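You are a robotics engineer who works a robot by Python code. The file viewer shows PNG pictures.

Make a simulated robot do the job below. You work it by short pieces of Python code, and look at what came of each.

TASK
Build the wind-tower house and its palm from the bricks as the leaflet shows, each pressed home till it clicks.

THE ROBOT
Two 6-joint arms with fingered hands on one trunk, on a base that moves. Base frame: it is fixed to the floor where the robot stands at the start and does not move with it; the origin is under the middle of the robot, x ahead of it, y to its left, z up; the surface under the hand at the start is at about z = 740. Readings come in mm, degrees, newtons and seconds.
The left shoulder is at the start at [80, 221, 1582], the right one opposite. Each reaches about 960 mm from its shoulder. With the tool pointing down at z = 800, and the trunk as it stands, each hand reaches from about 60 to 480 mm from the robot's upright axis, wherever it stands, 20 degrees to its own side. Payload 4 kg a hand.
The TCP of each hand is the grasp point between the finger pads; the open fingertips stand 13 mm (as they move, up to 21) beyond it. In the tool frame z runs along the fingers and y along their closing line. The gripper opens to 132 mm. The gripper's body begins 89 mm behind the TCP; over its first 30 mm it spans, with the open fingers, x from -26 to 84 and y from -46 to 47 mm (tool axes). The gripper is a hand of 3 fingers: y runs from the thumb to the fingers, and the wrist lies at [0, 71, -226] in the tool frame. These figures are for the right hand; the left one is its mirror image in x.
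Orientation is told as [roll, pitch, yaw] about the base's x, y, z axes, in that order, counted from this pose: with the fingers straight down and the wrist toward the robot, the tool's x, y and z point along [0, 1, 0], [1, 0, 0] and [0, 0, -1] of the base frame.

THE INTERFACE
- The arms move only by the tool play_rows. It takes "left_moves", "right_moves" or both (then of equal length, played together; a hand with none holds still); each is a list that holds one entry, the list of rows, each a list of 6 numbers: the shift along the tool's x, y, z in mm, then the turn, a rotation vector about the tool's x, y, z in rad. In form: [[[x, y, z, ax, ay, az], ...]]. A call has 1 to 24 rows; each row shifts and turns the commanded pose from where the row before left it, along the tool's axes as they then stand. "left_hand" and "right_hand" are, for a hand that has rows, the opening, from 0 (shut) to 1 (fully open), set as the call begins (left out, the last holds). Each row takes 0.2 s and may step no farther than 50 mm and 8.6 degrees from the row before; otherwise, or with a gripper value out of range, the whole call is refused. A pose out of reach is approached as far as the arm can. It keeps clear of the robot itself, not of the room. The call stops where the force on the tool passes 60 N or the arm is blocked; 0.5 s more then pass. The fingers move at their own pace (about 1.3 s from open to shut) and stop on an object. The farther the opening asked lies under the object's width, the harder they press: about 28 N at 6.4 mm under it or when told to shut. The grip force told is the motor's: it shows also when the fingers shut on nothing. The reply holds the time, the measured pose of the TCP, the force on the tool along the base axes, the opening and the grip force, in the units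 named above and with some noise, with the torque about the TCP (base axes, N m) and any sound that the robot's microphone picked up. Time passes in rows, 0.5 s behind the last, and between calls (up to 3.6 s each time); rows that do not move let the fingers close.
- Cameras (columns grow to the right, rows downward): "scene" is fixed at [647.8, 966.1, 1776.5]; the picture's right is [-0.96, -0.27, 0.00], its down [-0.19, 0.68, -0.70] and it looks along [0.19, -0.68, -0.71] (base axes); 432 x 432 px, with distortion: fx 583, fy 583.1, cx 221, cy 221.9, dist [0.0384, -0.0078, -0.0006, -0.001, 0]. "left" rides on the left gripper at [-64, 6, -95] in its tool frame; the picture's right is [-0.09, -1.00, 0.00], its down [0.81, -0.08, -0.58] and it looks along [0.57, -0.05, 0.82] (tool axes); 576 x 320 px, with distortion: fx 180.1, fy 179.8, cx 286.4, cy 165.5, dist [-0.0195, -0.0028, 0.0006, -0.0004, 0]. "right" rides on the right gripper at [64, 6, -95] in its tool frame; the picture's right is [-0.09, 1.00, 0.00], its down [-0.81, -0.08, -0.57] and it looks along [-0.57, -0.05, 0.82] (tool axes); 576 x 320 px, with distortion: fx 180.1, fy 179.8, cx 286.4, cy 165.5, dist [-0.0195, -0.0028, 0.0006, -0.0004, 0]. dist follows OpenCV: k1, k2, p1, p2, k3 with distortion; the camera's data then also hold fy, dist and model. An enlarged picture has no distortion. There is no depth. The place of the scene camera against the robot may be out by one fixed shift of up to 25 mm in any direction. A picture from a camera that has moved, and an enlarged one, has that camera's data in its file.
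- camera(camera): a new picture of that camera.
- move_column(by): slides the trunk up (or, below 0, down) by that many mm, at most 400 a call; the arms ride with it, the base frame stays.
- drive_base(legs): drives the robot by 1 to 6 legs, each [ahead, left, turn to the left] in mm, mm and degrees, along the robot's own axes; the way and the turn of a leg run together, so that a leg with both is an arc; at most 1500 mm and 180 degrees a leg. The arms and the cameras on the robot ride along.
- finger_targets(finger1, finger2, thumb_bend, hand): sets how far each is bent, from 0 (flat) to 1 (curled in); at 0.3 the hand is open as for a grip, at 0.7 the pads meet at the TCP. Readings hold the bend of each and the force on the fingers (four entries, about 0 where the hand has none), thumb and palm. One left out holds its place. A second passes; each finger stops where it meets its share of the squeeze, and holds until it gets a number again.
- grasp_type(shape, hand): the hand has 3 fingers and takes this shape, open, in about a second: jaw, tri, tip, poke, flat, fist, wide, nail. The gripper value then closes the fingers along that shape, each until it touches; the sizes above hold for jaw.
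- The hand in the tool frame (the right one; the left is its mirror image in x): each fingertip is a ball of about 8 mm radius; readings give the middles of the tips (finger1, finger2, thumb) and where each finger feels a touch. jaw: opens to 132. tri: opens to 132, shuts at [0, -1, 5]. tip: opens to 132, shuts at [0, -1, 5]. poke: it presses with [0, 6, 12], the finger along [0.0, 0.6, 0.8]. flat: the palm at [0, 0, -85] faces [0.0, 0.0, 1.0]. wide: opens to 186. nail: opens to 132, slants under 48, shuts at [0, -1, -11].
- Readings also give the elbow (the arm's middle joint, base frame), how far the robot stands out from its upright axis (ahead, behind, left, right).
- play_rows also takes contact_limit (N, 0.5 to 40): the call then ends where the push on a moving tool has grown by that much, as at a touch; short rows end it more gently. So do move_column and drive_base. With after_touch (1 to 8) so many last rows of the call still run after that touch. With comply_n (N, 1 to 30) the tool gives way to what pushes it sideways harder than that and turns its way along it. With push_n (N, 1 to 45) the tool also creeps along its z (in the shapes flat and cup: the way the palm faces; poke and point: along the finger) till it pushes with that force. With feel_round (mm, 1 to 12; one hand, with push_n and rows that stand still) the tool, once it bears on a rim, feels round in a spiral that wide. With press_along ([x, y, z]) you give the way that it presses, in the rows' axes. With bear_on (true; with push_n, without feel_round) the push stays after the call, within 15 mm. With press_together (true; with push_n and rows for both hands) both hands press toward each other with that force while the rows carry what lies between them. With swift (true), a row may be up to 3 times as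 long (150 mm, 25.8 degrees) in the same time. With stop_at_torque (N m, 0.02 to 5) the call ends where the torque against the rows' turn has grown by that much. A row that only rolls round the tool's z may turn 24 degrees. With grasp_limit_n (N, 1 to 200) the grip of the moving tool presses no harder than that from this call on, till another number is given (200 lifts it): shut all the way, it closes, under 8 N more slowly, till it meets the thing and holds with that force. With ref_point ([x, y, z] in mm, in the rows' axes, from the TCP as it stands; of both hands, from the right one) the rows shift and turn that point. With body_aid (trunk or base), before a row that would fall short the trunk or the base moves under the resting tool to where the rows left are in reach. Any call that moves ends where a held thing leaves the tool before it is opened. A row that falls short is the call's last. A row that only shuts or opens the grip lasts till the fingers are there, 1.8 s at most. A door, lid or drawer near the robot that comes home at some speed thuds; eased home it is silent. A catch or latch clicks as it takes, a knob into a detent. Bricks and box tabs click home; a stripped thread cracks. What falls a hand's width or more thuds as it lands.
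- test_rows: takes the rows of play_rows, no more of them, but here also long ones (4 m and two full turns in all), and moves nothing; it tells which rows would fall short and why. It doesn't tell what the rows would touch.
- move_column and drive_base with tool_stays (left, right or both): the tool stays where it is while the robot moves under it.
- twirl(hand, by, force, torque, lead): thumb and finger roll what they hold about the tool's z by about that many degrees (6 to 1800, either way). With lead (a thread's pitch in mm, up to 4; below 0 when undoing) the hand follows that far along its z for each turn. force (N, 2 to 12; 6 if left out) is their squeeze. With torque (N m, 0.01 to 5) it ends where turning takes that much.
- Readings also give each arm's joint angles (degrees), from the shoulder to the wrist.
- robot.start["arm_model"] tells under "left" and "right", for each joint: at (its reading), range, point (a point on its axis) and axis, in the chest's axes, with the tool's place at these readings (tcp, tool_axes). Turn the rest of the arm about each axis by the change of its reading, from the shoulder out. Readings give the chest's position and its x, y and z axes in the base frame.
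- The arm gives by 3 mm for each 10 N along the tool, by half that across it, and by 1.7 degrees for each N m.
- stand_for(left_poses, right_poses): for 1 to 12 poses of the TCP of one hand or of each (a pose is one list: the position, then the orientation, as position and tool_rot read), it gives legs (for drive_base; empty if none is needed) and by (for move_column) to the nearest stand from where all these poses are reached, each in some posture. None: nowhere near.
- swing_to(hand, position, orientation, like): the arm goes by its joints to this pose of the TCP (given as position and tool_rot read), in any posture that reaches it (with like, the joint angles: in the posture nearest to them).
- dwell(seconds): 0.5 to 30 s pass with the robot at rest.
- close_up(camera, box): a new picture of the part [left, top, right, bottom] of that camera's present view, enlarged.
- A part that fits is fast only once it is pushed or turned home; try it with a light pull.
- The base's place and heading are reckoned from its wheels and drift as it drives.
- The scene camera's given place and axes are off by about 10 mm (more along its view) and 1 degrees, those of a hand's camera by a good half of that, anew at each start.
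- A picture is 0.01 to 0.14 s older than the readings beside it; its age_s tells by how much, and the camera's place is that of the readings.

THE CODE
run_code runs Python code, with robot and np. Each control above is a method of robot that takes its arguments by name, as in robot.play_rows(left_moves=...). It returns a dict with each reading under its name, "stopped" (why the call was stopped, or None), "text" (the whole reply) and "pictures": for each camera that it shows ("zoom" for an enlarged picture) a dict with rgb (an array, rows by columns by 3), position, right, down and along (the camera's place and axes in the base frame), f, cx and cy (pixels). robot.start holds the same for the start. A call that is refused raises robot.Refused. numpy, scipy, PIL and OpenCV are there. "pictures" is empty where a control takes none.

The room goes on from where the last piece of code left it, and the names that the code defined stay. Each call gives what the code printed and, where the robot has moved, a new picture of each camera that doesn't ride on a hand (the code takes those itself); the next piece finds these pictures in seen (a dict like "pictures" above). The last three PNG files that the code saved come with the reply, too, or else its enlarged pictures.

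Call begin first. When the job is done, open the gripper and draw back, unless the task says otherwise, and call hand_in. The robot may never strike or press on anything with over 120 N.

Request:
begin()

```text
The code runs in /workdir/runs/start0.
time_s: 0.0
left_position: [601.9, 221.0, 939.9]
left_tool_rot: [-0.1, 0.2, 0.0]
left_wrist_force: [0.0, 0.3, -0.1]
left_ft_torque: [-0.01, 0.02, -0.01]
left_grip_width: 132.1
left_gripper_force: 0.0
left_shape: jaw
left_bend: [0.3, 0.3, 0.3]
left_finger forces: [0.1, 0.1, 0.1, 0.1, 0.1, 0.0]
left_fingertips: [[-12.2, 73.4, 5.5], [12.2, 73.8, 5.1], [-0.4, -74.3, 4.1]]
left_joint angles: [0.0, 46.3, 0.0, 17.9, 0.0, -104.1, 0.0]
left_elbow: [376.6, 219.4, 1351.6]
right_position: [573.5, -207.6, 941.5]
right_tool_rot: [0.0, 0.2, 0.0]
right_wrist_force: [0.1, -1.1, 0.2]
right_ft_torque: [-0.02, 0.01, -0.01]
right_grip_width: 131.7
right_gripper_force: 0.0
right_shape: jaw
right_bend: [0.3, 0.3, 0.3]
right_finger forces: [0.0, 0.0, 0.0, 0.0, 0.0, 0.1]
right_fingertips: [[12.3, 74.3, 4.2], [-11.6, 74.5, 5.4], [-0.1, -74.7, 4.1]]
right_joint angles: [-1.3, 33.1, 0.0, 42.9, 0.9, -115.8, 1.4]
right_elbow: [318.6, -214.0, 1291.1]
trunk travel left (down, up): [-835.0, 5.0]
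robot x, y, heading: [0.6, -1.7, 0.2]
stands out: [728.0, 290.0, 293.0, 294.0]
chest position: [5.4, 0.7, 1582.6]
chest axes: [[1.0, 0.0, -0.0036], [0.0, 1.0, 0.0], [0.0036, 0.0, 1.0]]
at 0 s; pictures: scene
```

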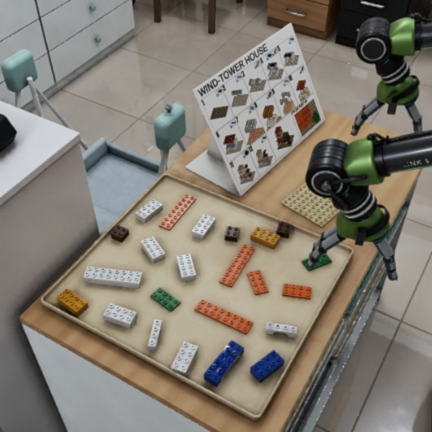

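```python
from PIL import Image
import json
print(robot.start.keys())
print(robot.start['arm_model'])
print(robot.start['pictures']['scene'].keys())
for k,v in robot.start['pictures']['scene'].items():
    if k!='rgb': print(k,v)
def save(p,name,s=1):
    im=Image.fromarray(np.asarray(p['rgb']).astype(np.uint8))
    if s!=1: im=im.resize((int(im.width*s),int(im.height*s)),Image.LANCZOS)
    im.save(name)
r=robot.close_up(camera='scene',box=[185,15,335,200]); save(r['pictures']['zoom'],'z.png')
print(r['text'])
l=robot.camera(camera='left'); save(l['pictures']['left'],'l.png',2)
rr=robot.camera(camera='right'); save(rr['pictures']['right'],'r.png',2)
print(rr['text'])
```

```text
dict_keys(['stopped', 'text', 'time_s', 'left_position', 'left_tool_rot', 'left_wrist_force', 'left_ft_torque', 'left_grip_width', 'left_gripper_force', 'left_shape', 'left_bend', 'left_finger forces', 'left_fingertips', 'left_joint angles', 'left_elbow', 'right_position', 'right_tool_rot', 'right_wrist_force', 'right_ft_torque', 'right_grip_width', 'right_gripper_force', 'right_shape', 'right_bend', 'right_finger forces', 'right_fingertips', 'right_joint angles', 'right_elbow', 'trunk travel left (down, up)', 'robot x, y, heading', 'stands out', 'chest position', 'chest axes', 'pictures', 'arm_model'])
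{'left': {'at': [0.0, 46.29, 0.0, 17.89, 0.0, -104.07, 0.0], 'range': [[-107.0, 107.0], [-66.0, 124.0], [0.0, 0.0], [2.0, 147.0], [-164.0, 164.0], [-115.0, 115.0], [-172.0, 172.0]], 'point': [[74.0, 220.8, 104.0], [74.4, 220.8, 0.4], [156.0, 220.8, -77.0], [372.5, 220.8, -230.2], [454.8, 220.8, -311.7], [664.5, 220.8, -412.3], [619.8, 220.8, -466.2]], 'axis': [[-0.0036, 0.0, 1.0], [0.0, -1.0, 0.0], [0.0, 0.0, 0.0], [0.0, -1.0, 0.0], [-0.9017, 0.0, 0.4323], [0.0, -1.0, -0.0001], [0.6385, -0.0001, 0.7696]], 'slides': [False, False, False, False, False, False, False], 'tcp': [595.0, 220.8, -638.3], 'tool_axes': [[0.0, 1.0, 0.0001], [1.0, 0.0, 0.0055], [0.0055, 0.0001, -1.0]]}, 'right': {'at': [-1.27, 33.11, 0.0, 42.86, 0.91, -115.83, 1.37], 'range': [[-107.0, 107.0], [-66.0, 124.0], [0.0, 0.0], [2.0, 147.0], [-164.0, 164.0], [-115.0, 115.0], [-172.0, 172.0]], 'point': [[74.0, -220.9, 104.0], [74.4, -220.9, 0.4], [136.1, -219.5, -93.6], [312.0, -215.7, -292.1], [409.2, -213.5, -355.1], [634.9, -208.5, -410.7], [590.3, -208.5, -464.6]], 'axis': [[0.0036, 0.0, -1.0], [0.0221, -0.9998, 0.0], [0.0, 0.0, 0.0], [0.0221, -0.9998, 0.0], [0.9708, 0.0214, -0.239], [0.0183, -0.9997, -0.0154], [-0.6384, 0.0002, -0.7697]], 'slides': [False, False, False, False, False, False, False], 'tcp': [565.5, -208.5, -636.7], 'tool_axes': [[0.0001, 1.0, 0.0002], [1.0, -0.0001, 0.0058], [0.0058, 0.0002, -1.0]]}}
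dict_keys(['position', 'right', 'down', 'along', 'f', 'cx', 'cy', 'fy', 'dist', 'model', 'age_s', 'rgb'])
position [ 647.8  966.1 1776.5]
right [-0.9621 -0.2726  0.    ]
down [-0.194   0.6848 -0.7024]
along [ 0.1914 -0.6758 -0.7118]
f 583.0
cx 221.0
cy 221.9
fy 583.1
dist [ 0.0384 -0.0078 -0.0006 -0.001   0.    ]
model radial
age_s 0.043
2.35 times; it has an f, cx and cy of its own
taken
at 0 s; pictures: z.png, l.png, r.png
```

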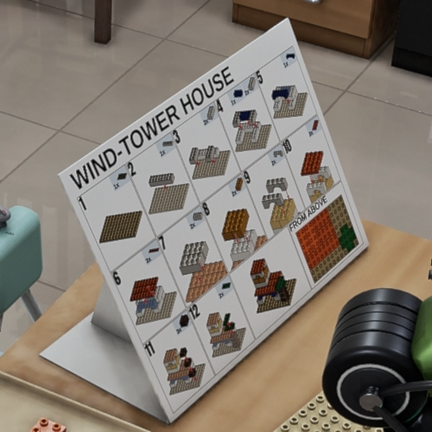

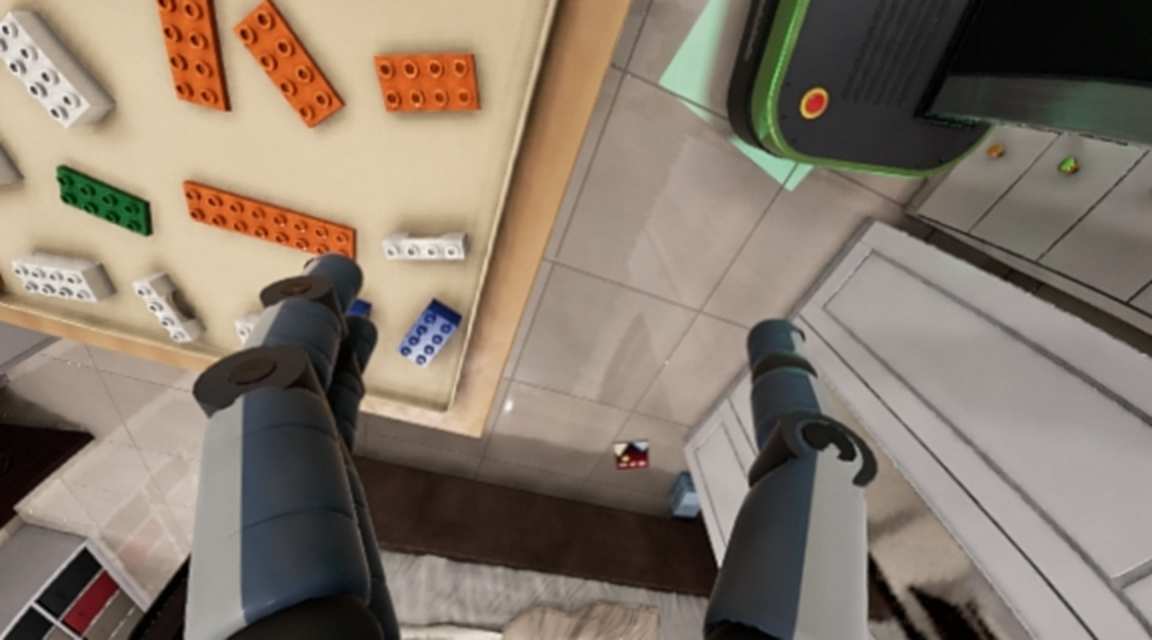

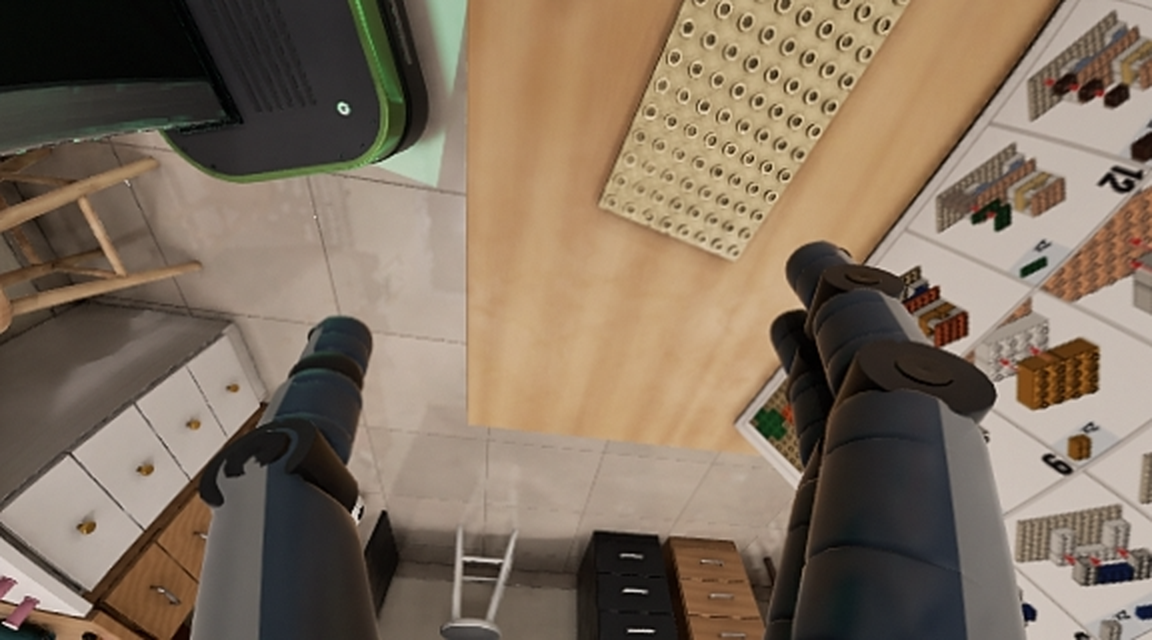

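```python
def zoom(cam,box,name=None,s=1):
    r=robot.close_up(camera=cam,box=box); p=r['pictures']['zoom']
    if name: save(p,name,s)
    return p
p=zoom('scene',[195,50,267,122],'a.png',2)
p=zoom('scene',[250,30,322,102],'b.png',2)
p=zoom('scene',[30,165,370,425],'c.png',2)
print(p['rgb'].shape)
```

```text
(432, 432, 3)
at 0 s; pictures: a.png, b.png, c.png
```

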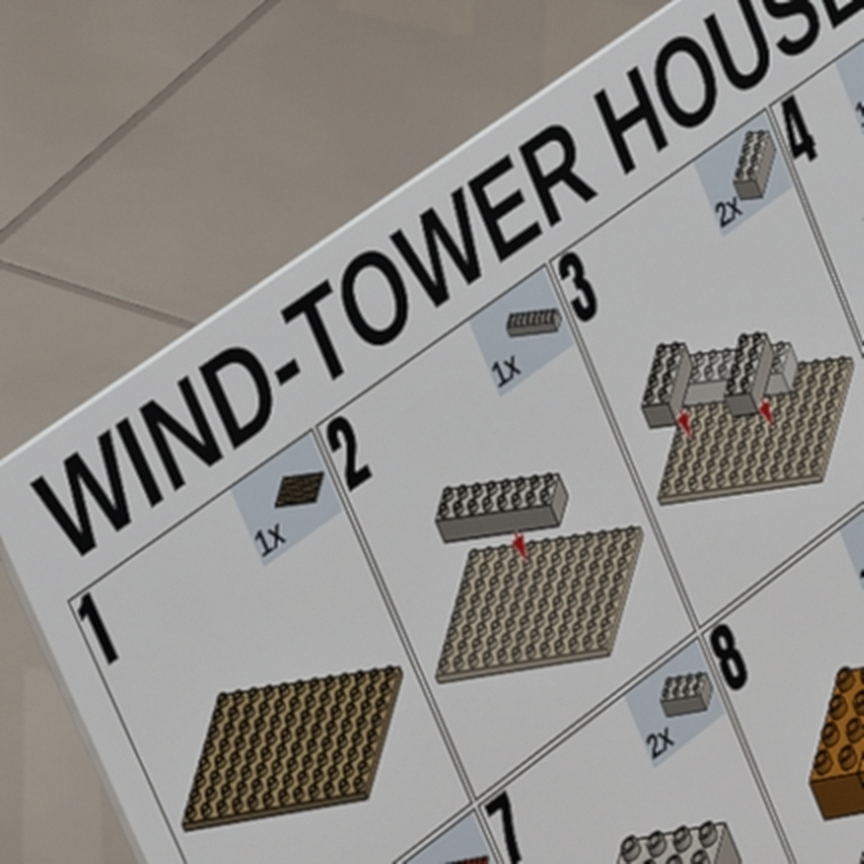

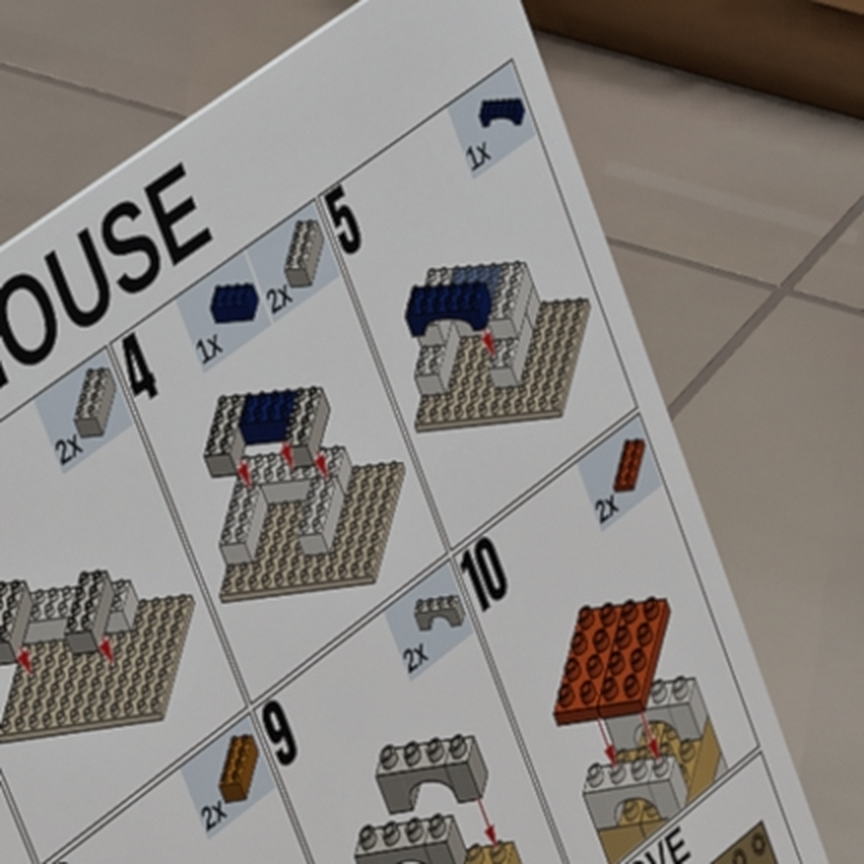

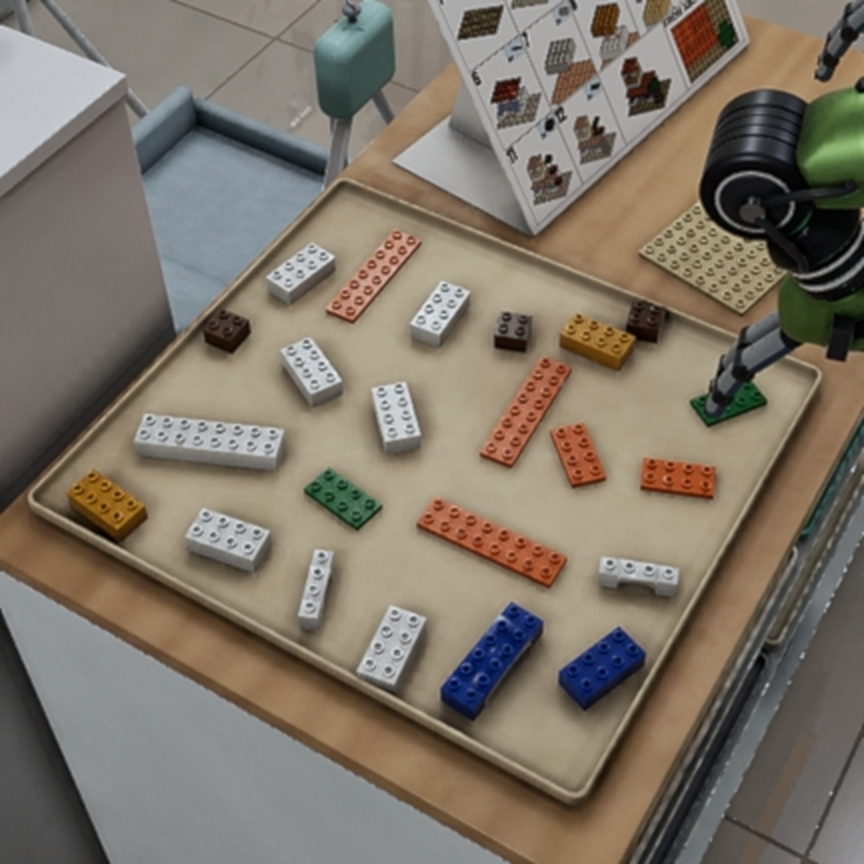

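```python
import cv2
def ray(p,u,v):
    if 'dist' in p and p['dist'] is not None and np.any(np.array(p['dist'])!=0):
        K=np.array([[p['f'],0,p['cx']],[0,p.get('fy',p['f']),p['cy']],[0,0,1]])
        x,y=cv2.undistortPoints(np.array([[[u,v]]],float),K,np.array(p['dist'],float))[0,0]
    else:
        x=(u-p['cx'])/p['f']; y=(v-p['cy'])/p.get('fy',p['f'])
    d=np.array(p['along'])+x*np.array(p['right'])+y*np.array(p['down'])
    return np.array(p['position'],float),d/np.linalg.norm(d)
def hit(p,u,v,z):
    o,d=ray(p,u,v); return o+d*(z-o[2])/d[2]
def proj(p,P):
    P=np.asarray(P,float); q=P-np.array(p['position'])
    zz=q@np.array(p['along']); x=q@np.array(p['right'])/zz; y=q@np.array(p['down'])/zz
    if 'dist' in p and p['dist'] is not None:
        k1,k2,p1,p2,k3=p['dist']; r2=x*x+y*y; s=1+k1*r2+k2*r2*r2+k3*r2**3
        x,y=x*s+2*p1*x*y+p2*(r2+2*x*x), y*s+p1*(r2+2*y*y)+2*p2*x*y
    return np.stack([p['cx']+p['f']*x,p['cy']+p.get('fy',p['f'])*y],-1)
pz=zoom('scene',[185,15,335,200])
print({k:v for k,v in pz.items() if k!='rgb'})
cor=[(58,175),(289,17),(369,246),(168,422)]
S0=robot.start['pictures']['scene']
BL=hit(pz,*cor[3],740);BR=hit(pz,*cor[2],740); print(BL,BR,np.linalg.norm(BL-BR))
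for nm,uv in dict(t1=(42,298),t2=(165,176),t3=(354,247),t4=(258,418),e1=(21,318),bp1=(282,202),bp2=(323,227)).items(): print(nm,hit(S0,*uv,740))
# homography leaflet (s,t)->ray direction
dirs=np.array([[(u-pz['cx'])/pz['f'],(v-pz['cy'])/pz['f']] for u,v in cor],np.float32)
H=cv2.getPerspectiveTransform(np.array([[0,0],[1,0],[1,1],[0,1]],np.float32),dirs)
def leafpt(s,t):
    w=np.stack([s,t,np.ones_like(s)],-1)@H.T
    x=w[...,0]/w[...,2]; y=w[...,1]/w[...,2]
    return np.array(pz['position'])+1000*(np.array(pz['along'])+x[...,None]*np.array(pz['right'])+y[...,None]*np.array(pz['down']))
def panel(s0,t0,s1,t1,W=900,asp=0.75):
    Hh=int(W*(t1-t0)*asp/(s1-s0))
    s,t=np.meshgrid(np.linspace(s0,s1,W),np.linspace(t0,t1,Hh))
    P=leafpt(s,t); uv=proj(S0,P)
    c=(uv.reshape(-1,2).min(0)+uv.reshape(-1,2).max(0))/2; h=(uv.reshape(-1,2).max(0)-uv.reshape(-1,2).min(0)).max()/2+1
    p=zoom('scene',[int(c[0]-h),int(c[1]-h),int(c[0]+h)+1,int(c[1]+h)+1])
    m=proj(p,P).astype(np.float32)
    return cv2.remap(np.asarray(p['rgb']).astype(np.uint8),m[...,0],m[...,1],cv2.INTER_CUBIC)
Image.fromarray(panel(0,0,1,1,1200)).save('a.png')
```

```text
{'position': array([ 647.8,  966.1, 1776.5]), 'right': array([-0.9621, -0.2726,  0.    ]), 'down': array([-0.194 ,  0.6848, -0.7024]), 'along': array([ 0.1914, -0.6758, -0.7118]), 'f': 1369.3, 'cx': 124.4, 'cy': 483.2, 'age_s': 0.043}
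[ 905.91155763 -123.22976705  740.        ] [ 741.14387433 -514.76337626  740.        ] 424.79048553384337
t1 [1241.64932966  316.26026147  740.        ]
t2 [1119.78354179 -144.48828521  740.        ]
t3 [597.31134984 -23.52269206 740.        ]
t4 [719.42754039 458.78115563 740.        ]
e1 [1258.95722887  376.25410941  740.        ]
bp1 [ 794.52561333 -130.42778822  740.        ]
bp2 [678.81255394 -69.69904167 740.        ]
at 0 s; pictures: a.png
```

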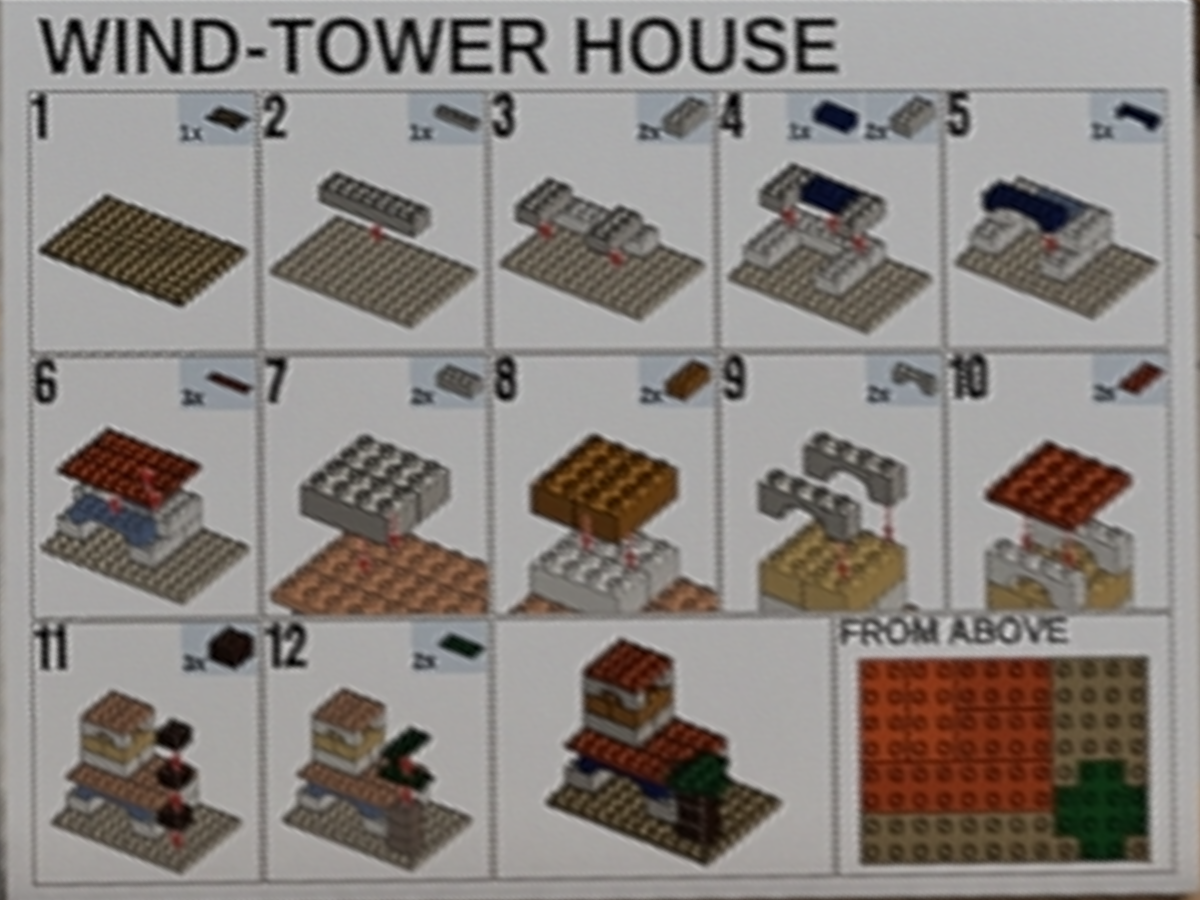

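```python
xs=[30,260,488,716,944,1170]; ys=[92,353,615,878]
def pan(i,W=700):
    r=(i-1)//5;c=(i-1)%5
    return panel(xs[c]/1200,ys[r]/900,xs[c+1]/1200,ys[r+1]/900,W,asp=0.7)
def hcat(L):
    h=min(a.shape[0] for a in L); return np.hstack([a[:h] for a in L])
Image.fromarray(hcat([pan(1),pan(2)])).save('a.png')
Image.fromarray(hcat([pan(3),pan(4)])).save('b.png')
Image.fromarray(hcat([pan(5),pan(6)])).save('c.png')
```

```text
at 0 s; pictures: a.png, b.png, c.png
```

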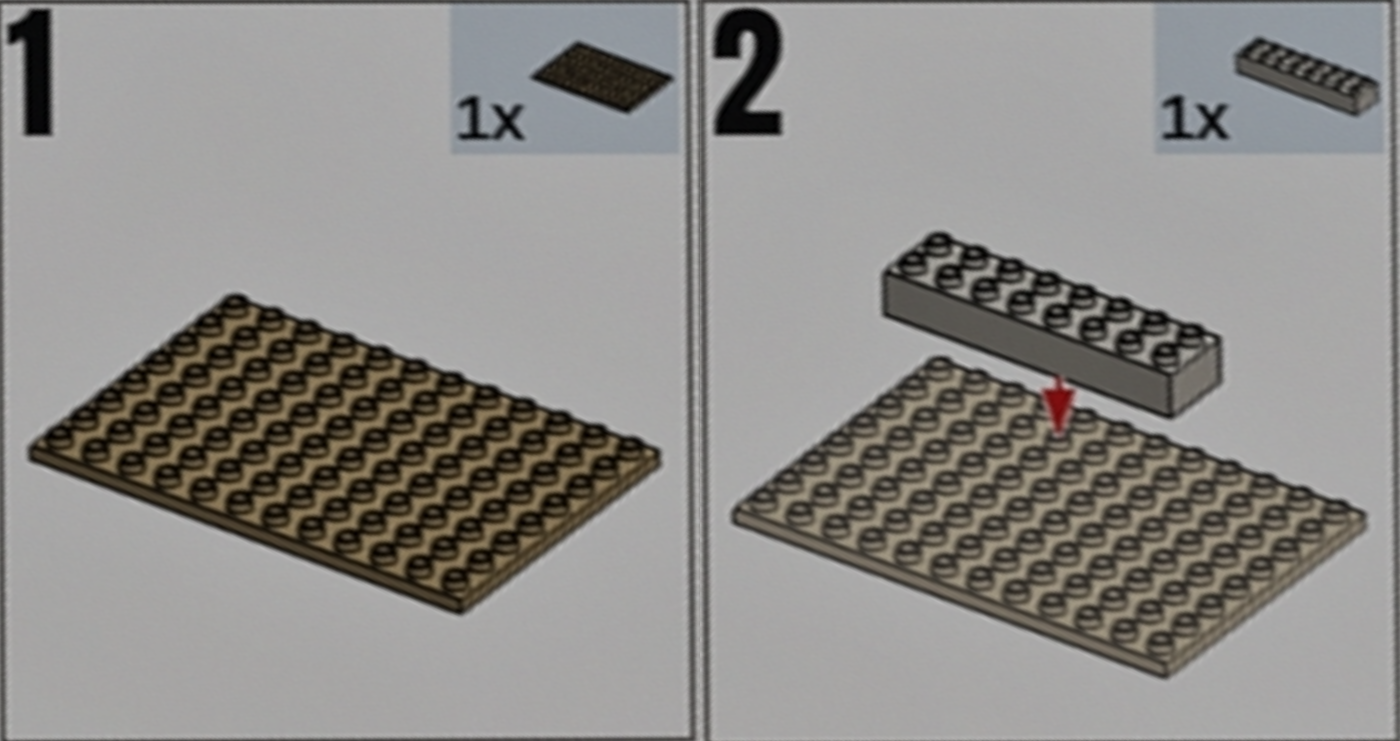

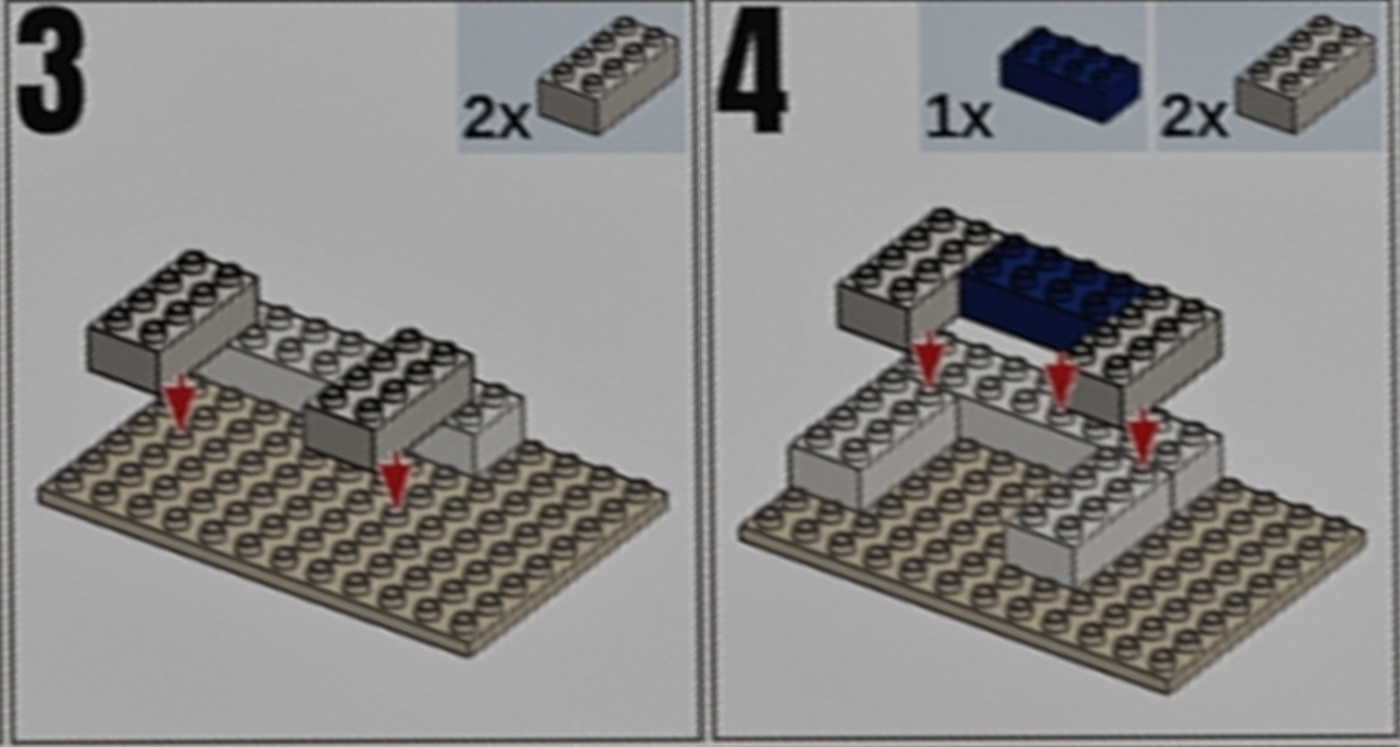

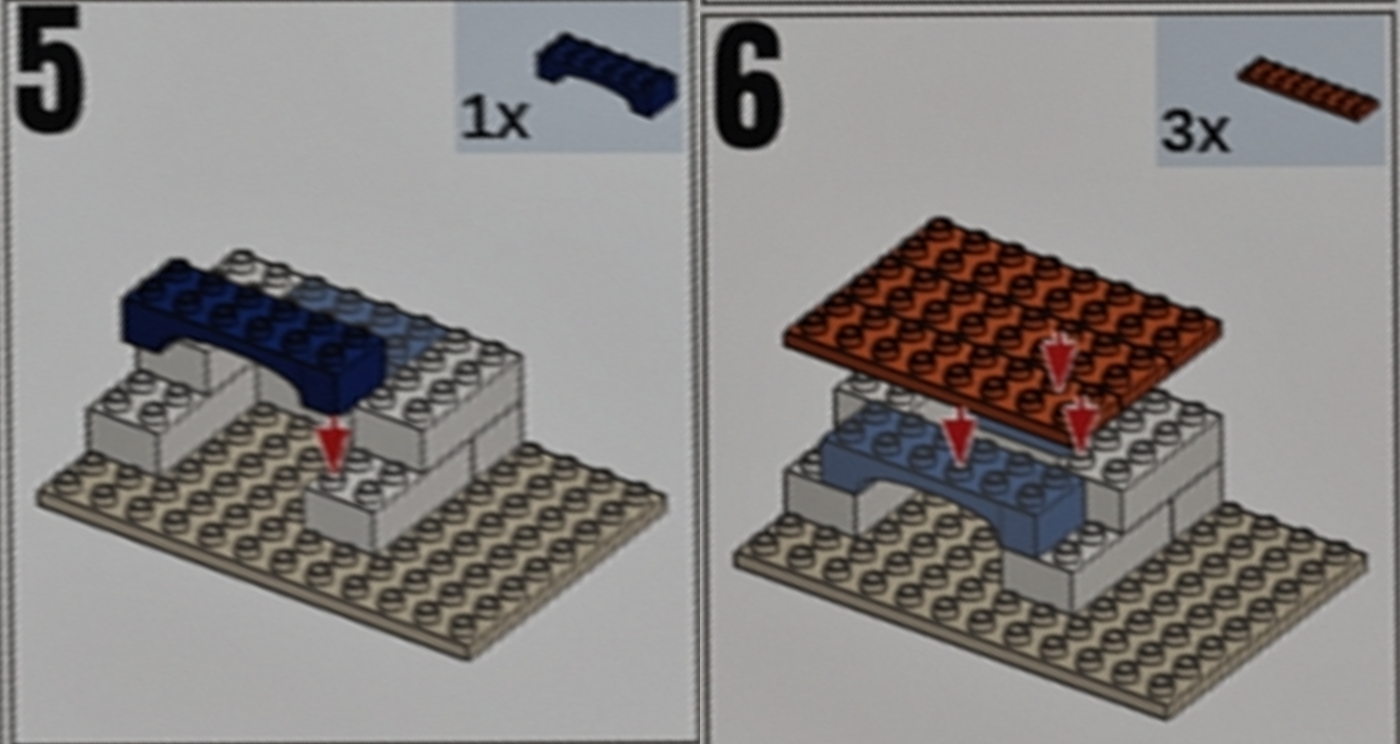

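```python
Image.fromarray(hcat([pan(7),pan(8)])).save('a.png')
Image.fromarray(hcat([pan(9),pan(10)])).save('b.png')
Image.fromarray(hcat([pan(11),pan(12)])).save('c.png')
```

```text
at 0 s; pictures: a.png, b.png, c.png
```

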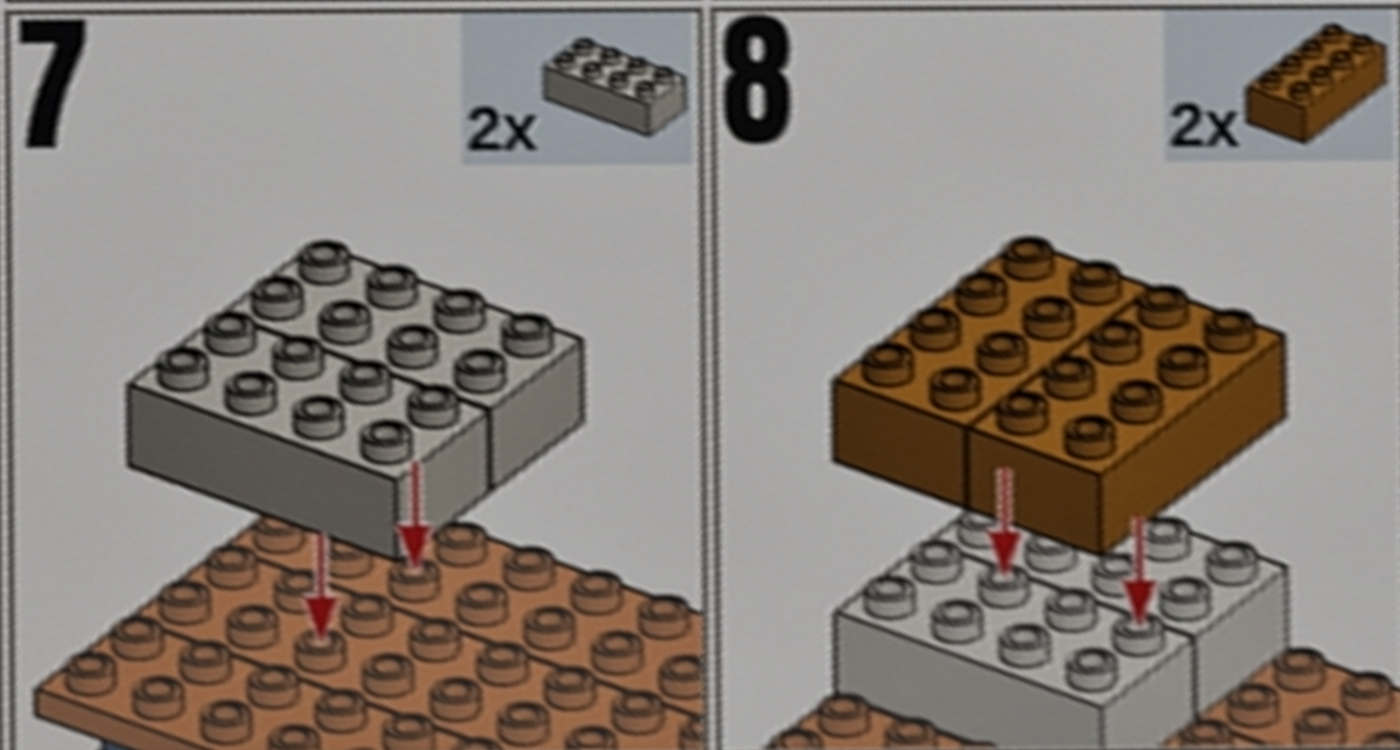

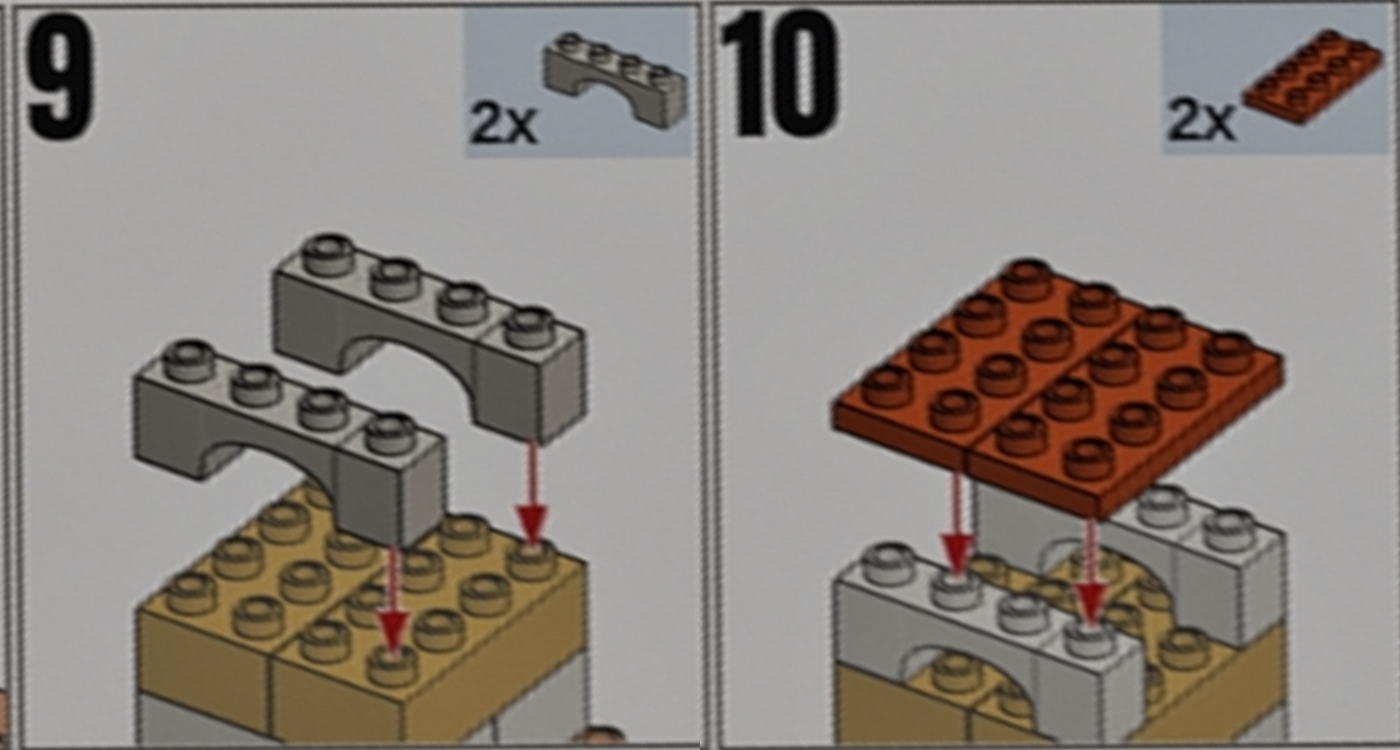

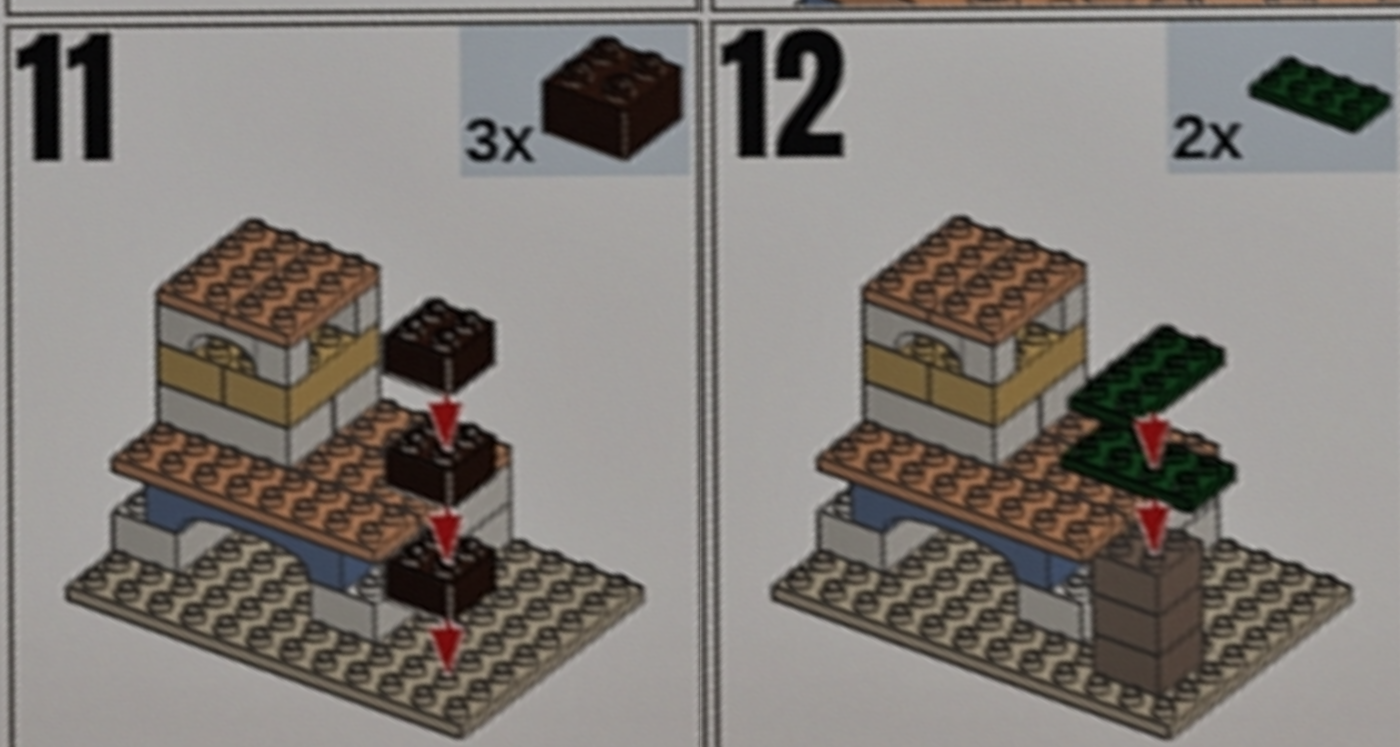

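```python
Image.fromarray(panel(488/1200,615/900,836/1200,878/900,1000,0.7)).save('a.png')
Image.fromarray(panel(836/1200,615/900,1172/1200,878/900,1000,0.7)).save('b.png')
```

```text
at 0 s; pictures: a.png, b.png
```

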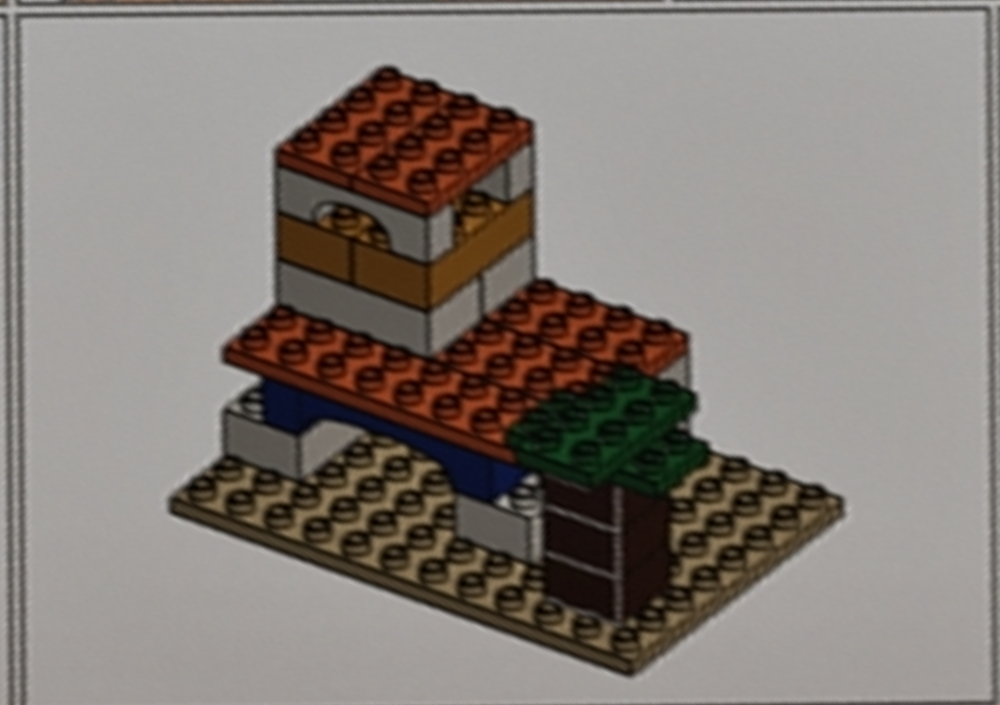

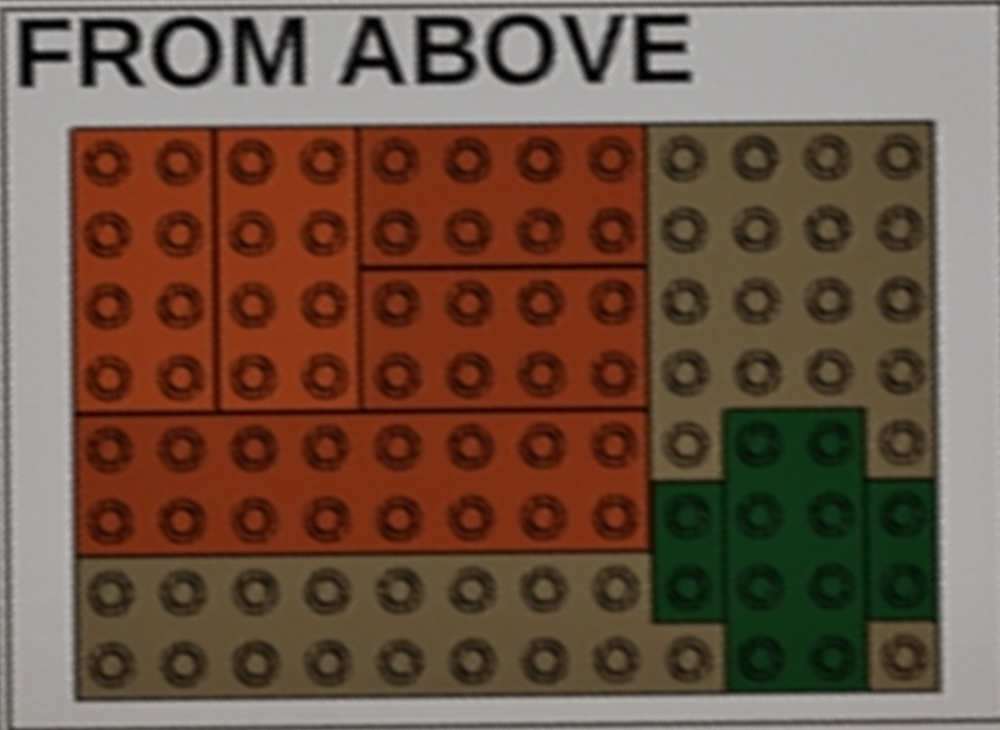

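```python
from scipy.spatial.transform import Rotation as Ro
R0=np.array([[0,1,0],[1,0,0],[0,0,-1.]]).T
def rpy2R(r): return Ro.from_euler('xyz',r,degrees=True).as_matrix()@R0
def R2rpy(R): return Ro.from_matrix(R@R0.T).as_euler('xyz',degrees=True)
def ortho(p,x0,x1,y0,y1,z,s=1.0):
    # picture: up = +x, left = +y
    X,Y=np.meshgrid(np.arange(x1,x0,-1/s),np.arange(y1,y0,-1/s),indexing='ij')
    P=np.stack([X,Y,np.full_like(X,z)],-1)
    m=proj(p,P).astype(np.float32)
    bad=((P-np.array(p['position']))@np.array(p['along']))<=1
    m[bad]=-10
    return cv2.remap(np.asarray(p['rgb']).astype(np.uint8),m[...,0],m[...,1],cv2.INTER_CUBIC)
def grid(im,x0,x1,y0,y1,s,step=100):
    im=im.copy()
    for x in range(int(np.ceil(x0/step)*step),int(x1),step):
        v=int((x1-x)*s); cv2.line(im,(0,v),(im.shape[1],v),(0,255,255),1); cv2.putText(im,str(x),(2,v-2),0,0.45,(255,0,0),1)
    for y in range(int(np.ceil(y0/step)*step),int(y1),step):
        u=int((y1-y)*s); cv2.line(im,(u,0),(u,im.shape[0]),(0,255,255),1); cv2.putText(im,str(y),(u+2,12),0,0.45,(255,0,0),1)
    return im
p=zoom('scene',[0,60,432,432])
Image.fromarray(grid(ortho(p,400,1400,-650,650,740,0.9),400,1400,-650,650,0.9)).save('a.png')
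print(robot.start['stands out'])
```

```text
[728.0, 290.0, 293.0, 294.0]
at 0 s; pictures: a.png
```

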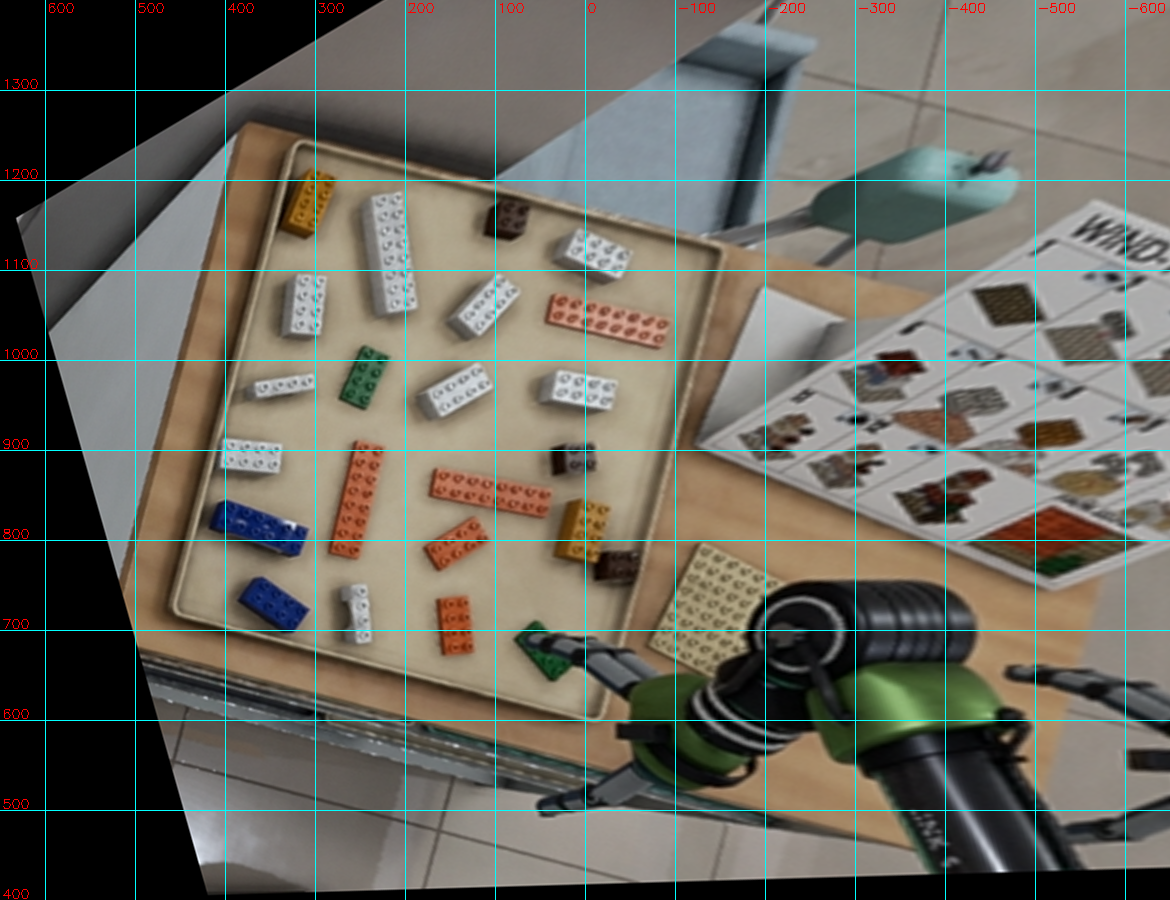

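```python
pl=robot.camera(camera='left')['pictures']['left']; pr=robot.camera(camera='right')['pictures']['right']
print({k:v for k,v in pl.items() if k!='rgb'}); print({k:v for k,v in pr.items() if k!='rgb'})
a=ortho(pl,-1200,1600,-1600,1600,0,0.3); b=ortho(pr,-1200,1600,-1600,1600,0,0.3)
w=a.shape[1]//2
im=np.hstack([a[:,:w],b[:,w:]])
Image.fromarray(grid(im,-1200,1600,-1600,1600,0.3,400)).save('a.png')
print(robot.stand_for(left_poses=[[1175,305,755,0,0,150]])['text'])
print(robot.stand_for(left_poses=[[1155,85,755,0,0,90],[700,-170,755,0,0,90]])['text'])
```

```text
{'position': array([ 608.8,  157.5, 1033.3]), 'right': array([-0.9958, -0.092 ,  0.0027]), 'down': array([-0.0738,  0.8154,  0.5741]), 'along': array([-0.055 ,  0.5715, -0.8188]), 'f': 180.1, 'cx': 286.4, 'cy': 165.5, 'fy': 179.8, 'dist': array([-0.0195, -0.0028,  0.0006, -0.0004,  0.    ]), 'model': 'radial', 'age_s': 0.017}
{'position': array([ 578.2, -143.4, 1037.6]), 'right': array([ 0.9957, -0.0927, -0.0029]), 'down': array([-0.0742, -0.8148,  0.5749]), 'along': array([-0.0556, -0.5722, -0.8182]), 'f': 180.1, 'cx': 286.4, 'cy': 165.5, 'fy': 179.8, 'dist': array([-0.0195, -0.0028,  0.0006, -0.0004,  0.    ]), 'model': 'radial', 'age_s': 0.02}
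legs: [[300.0, 300.0, 0.0], [0.0, 0.0, -60.0]]
by: -600.0
legs: [[300.0, 300.0, 0.0], [0.0, 0.0, -60.0]]
by: -500.0
at 0 s; pictures: scene, a.png
```

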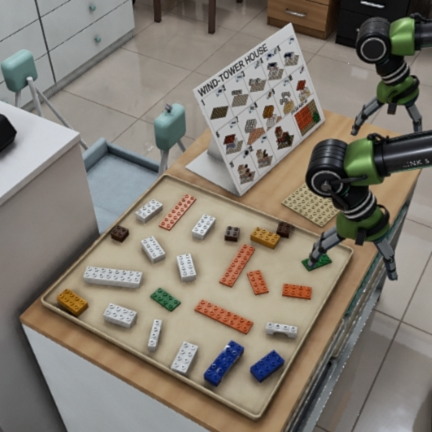

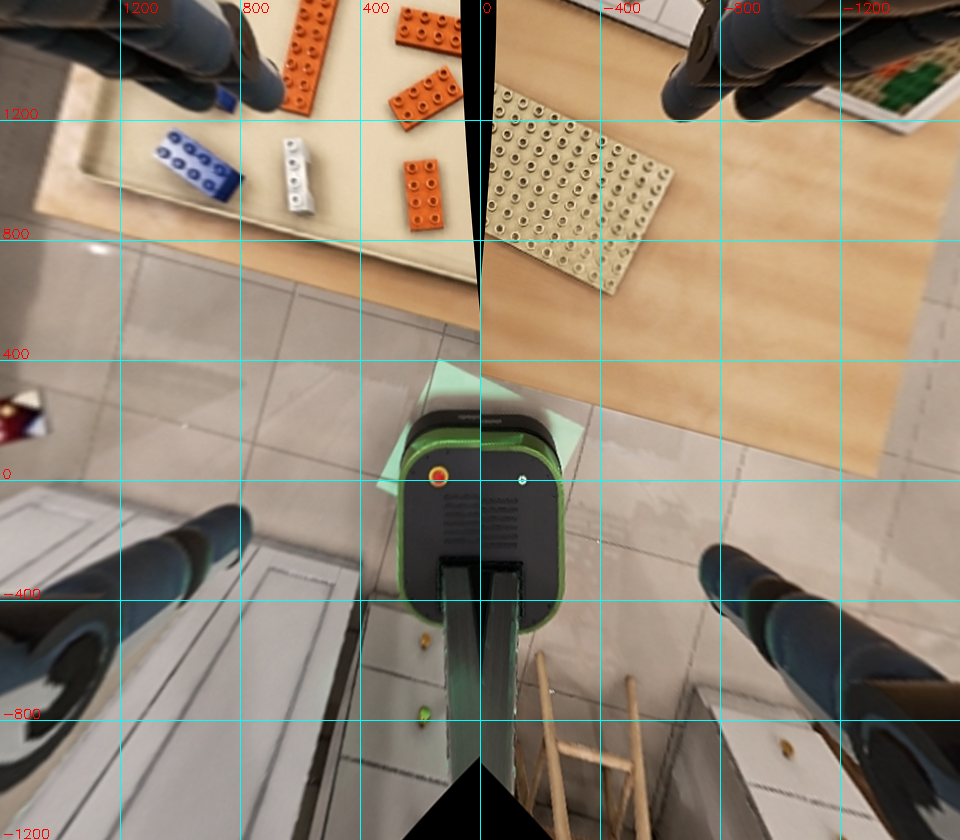

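```python
AM=robot.start['arm_model']
def rot(ax,deg):
    ax=np.array(ax,float); n=np.linalg.norm(ax)
    return np.eye(3) if n==0 else Ro.from_rotvec(ax/n*np.radians(deg)).as_matrix()
def fk(h,q):
    m=AM[h]; R=np.eye(3); t=np.zeros(3); pts=[]
    for i in range(7):
        p=np.array(m['point'][i]); pts.append(R@p+t)
        Ri=rot(m['axis'][i],q[i]-m['at'][i]); t=R@(p-Ri@p)+t; R=R@Ri
    return R@np.array(m['tcp'])+t, R@np.array(m['tool_axes']).T, pts
for h in ['left','right']:
    P,R,pts=fk(h,[0,0,0,0,0,0,0]); print(h,P.round(1),R.round(3),np.round(pts,1))
```

```text
left [ 168.6  220.8 -934.6] [[ 0.     0.764  0.646]
 [ 1.    -0.    -0.   ]
 [ 0.     0.646 -0.764]] [[ 7.400e+01  2.208e+02  1.040e+02]
 [ 7.440e+01  2.208e+02  4.000e-01]
 [ 7.480e+01  2.208e+02 -1.121e+02]
 [ 1.137e+02  2.208e+02 -3.744e+02]
 [ 7.620e+01  2.208e+02 -4.840e+02]
 [ 7.700e+01  2.208e+02 -7.166e+02]
 [ 7.720e+01  2.208e+02 -7.866e+02]]
right [ 168.5 -220.9 -934.5] [[ 0.     0.764  0.645]
 [ 1.    -0.     0.   ]
 [ 0.     0.645 -0.764]] [[ 7.400e+01 -2.209e+02  1.040e+02]
 [ 7.440e+01 -2.209e+02  4.000e-01]
 [ 7.470e+01 -2.209e+02 -1.120e+02]
 [ 1.137e+02 -2.209e+02 -3.744e+02]
 [ 7.610e+01 -2.209e+02 -4.840e+02]
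 [ 7.690e+01 -2.208e+02 -7.165e+02]
 [ 7.720e+01 -2.208e+02 -7.865e+02]]
at 0 s; pictures: none, as the robot has not moved
```

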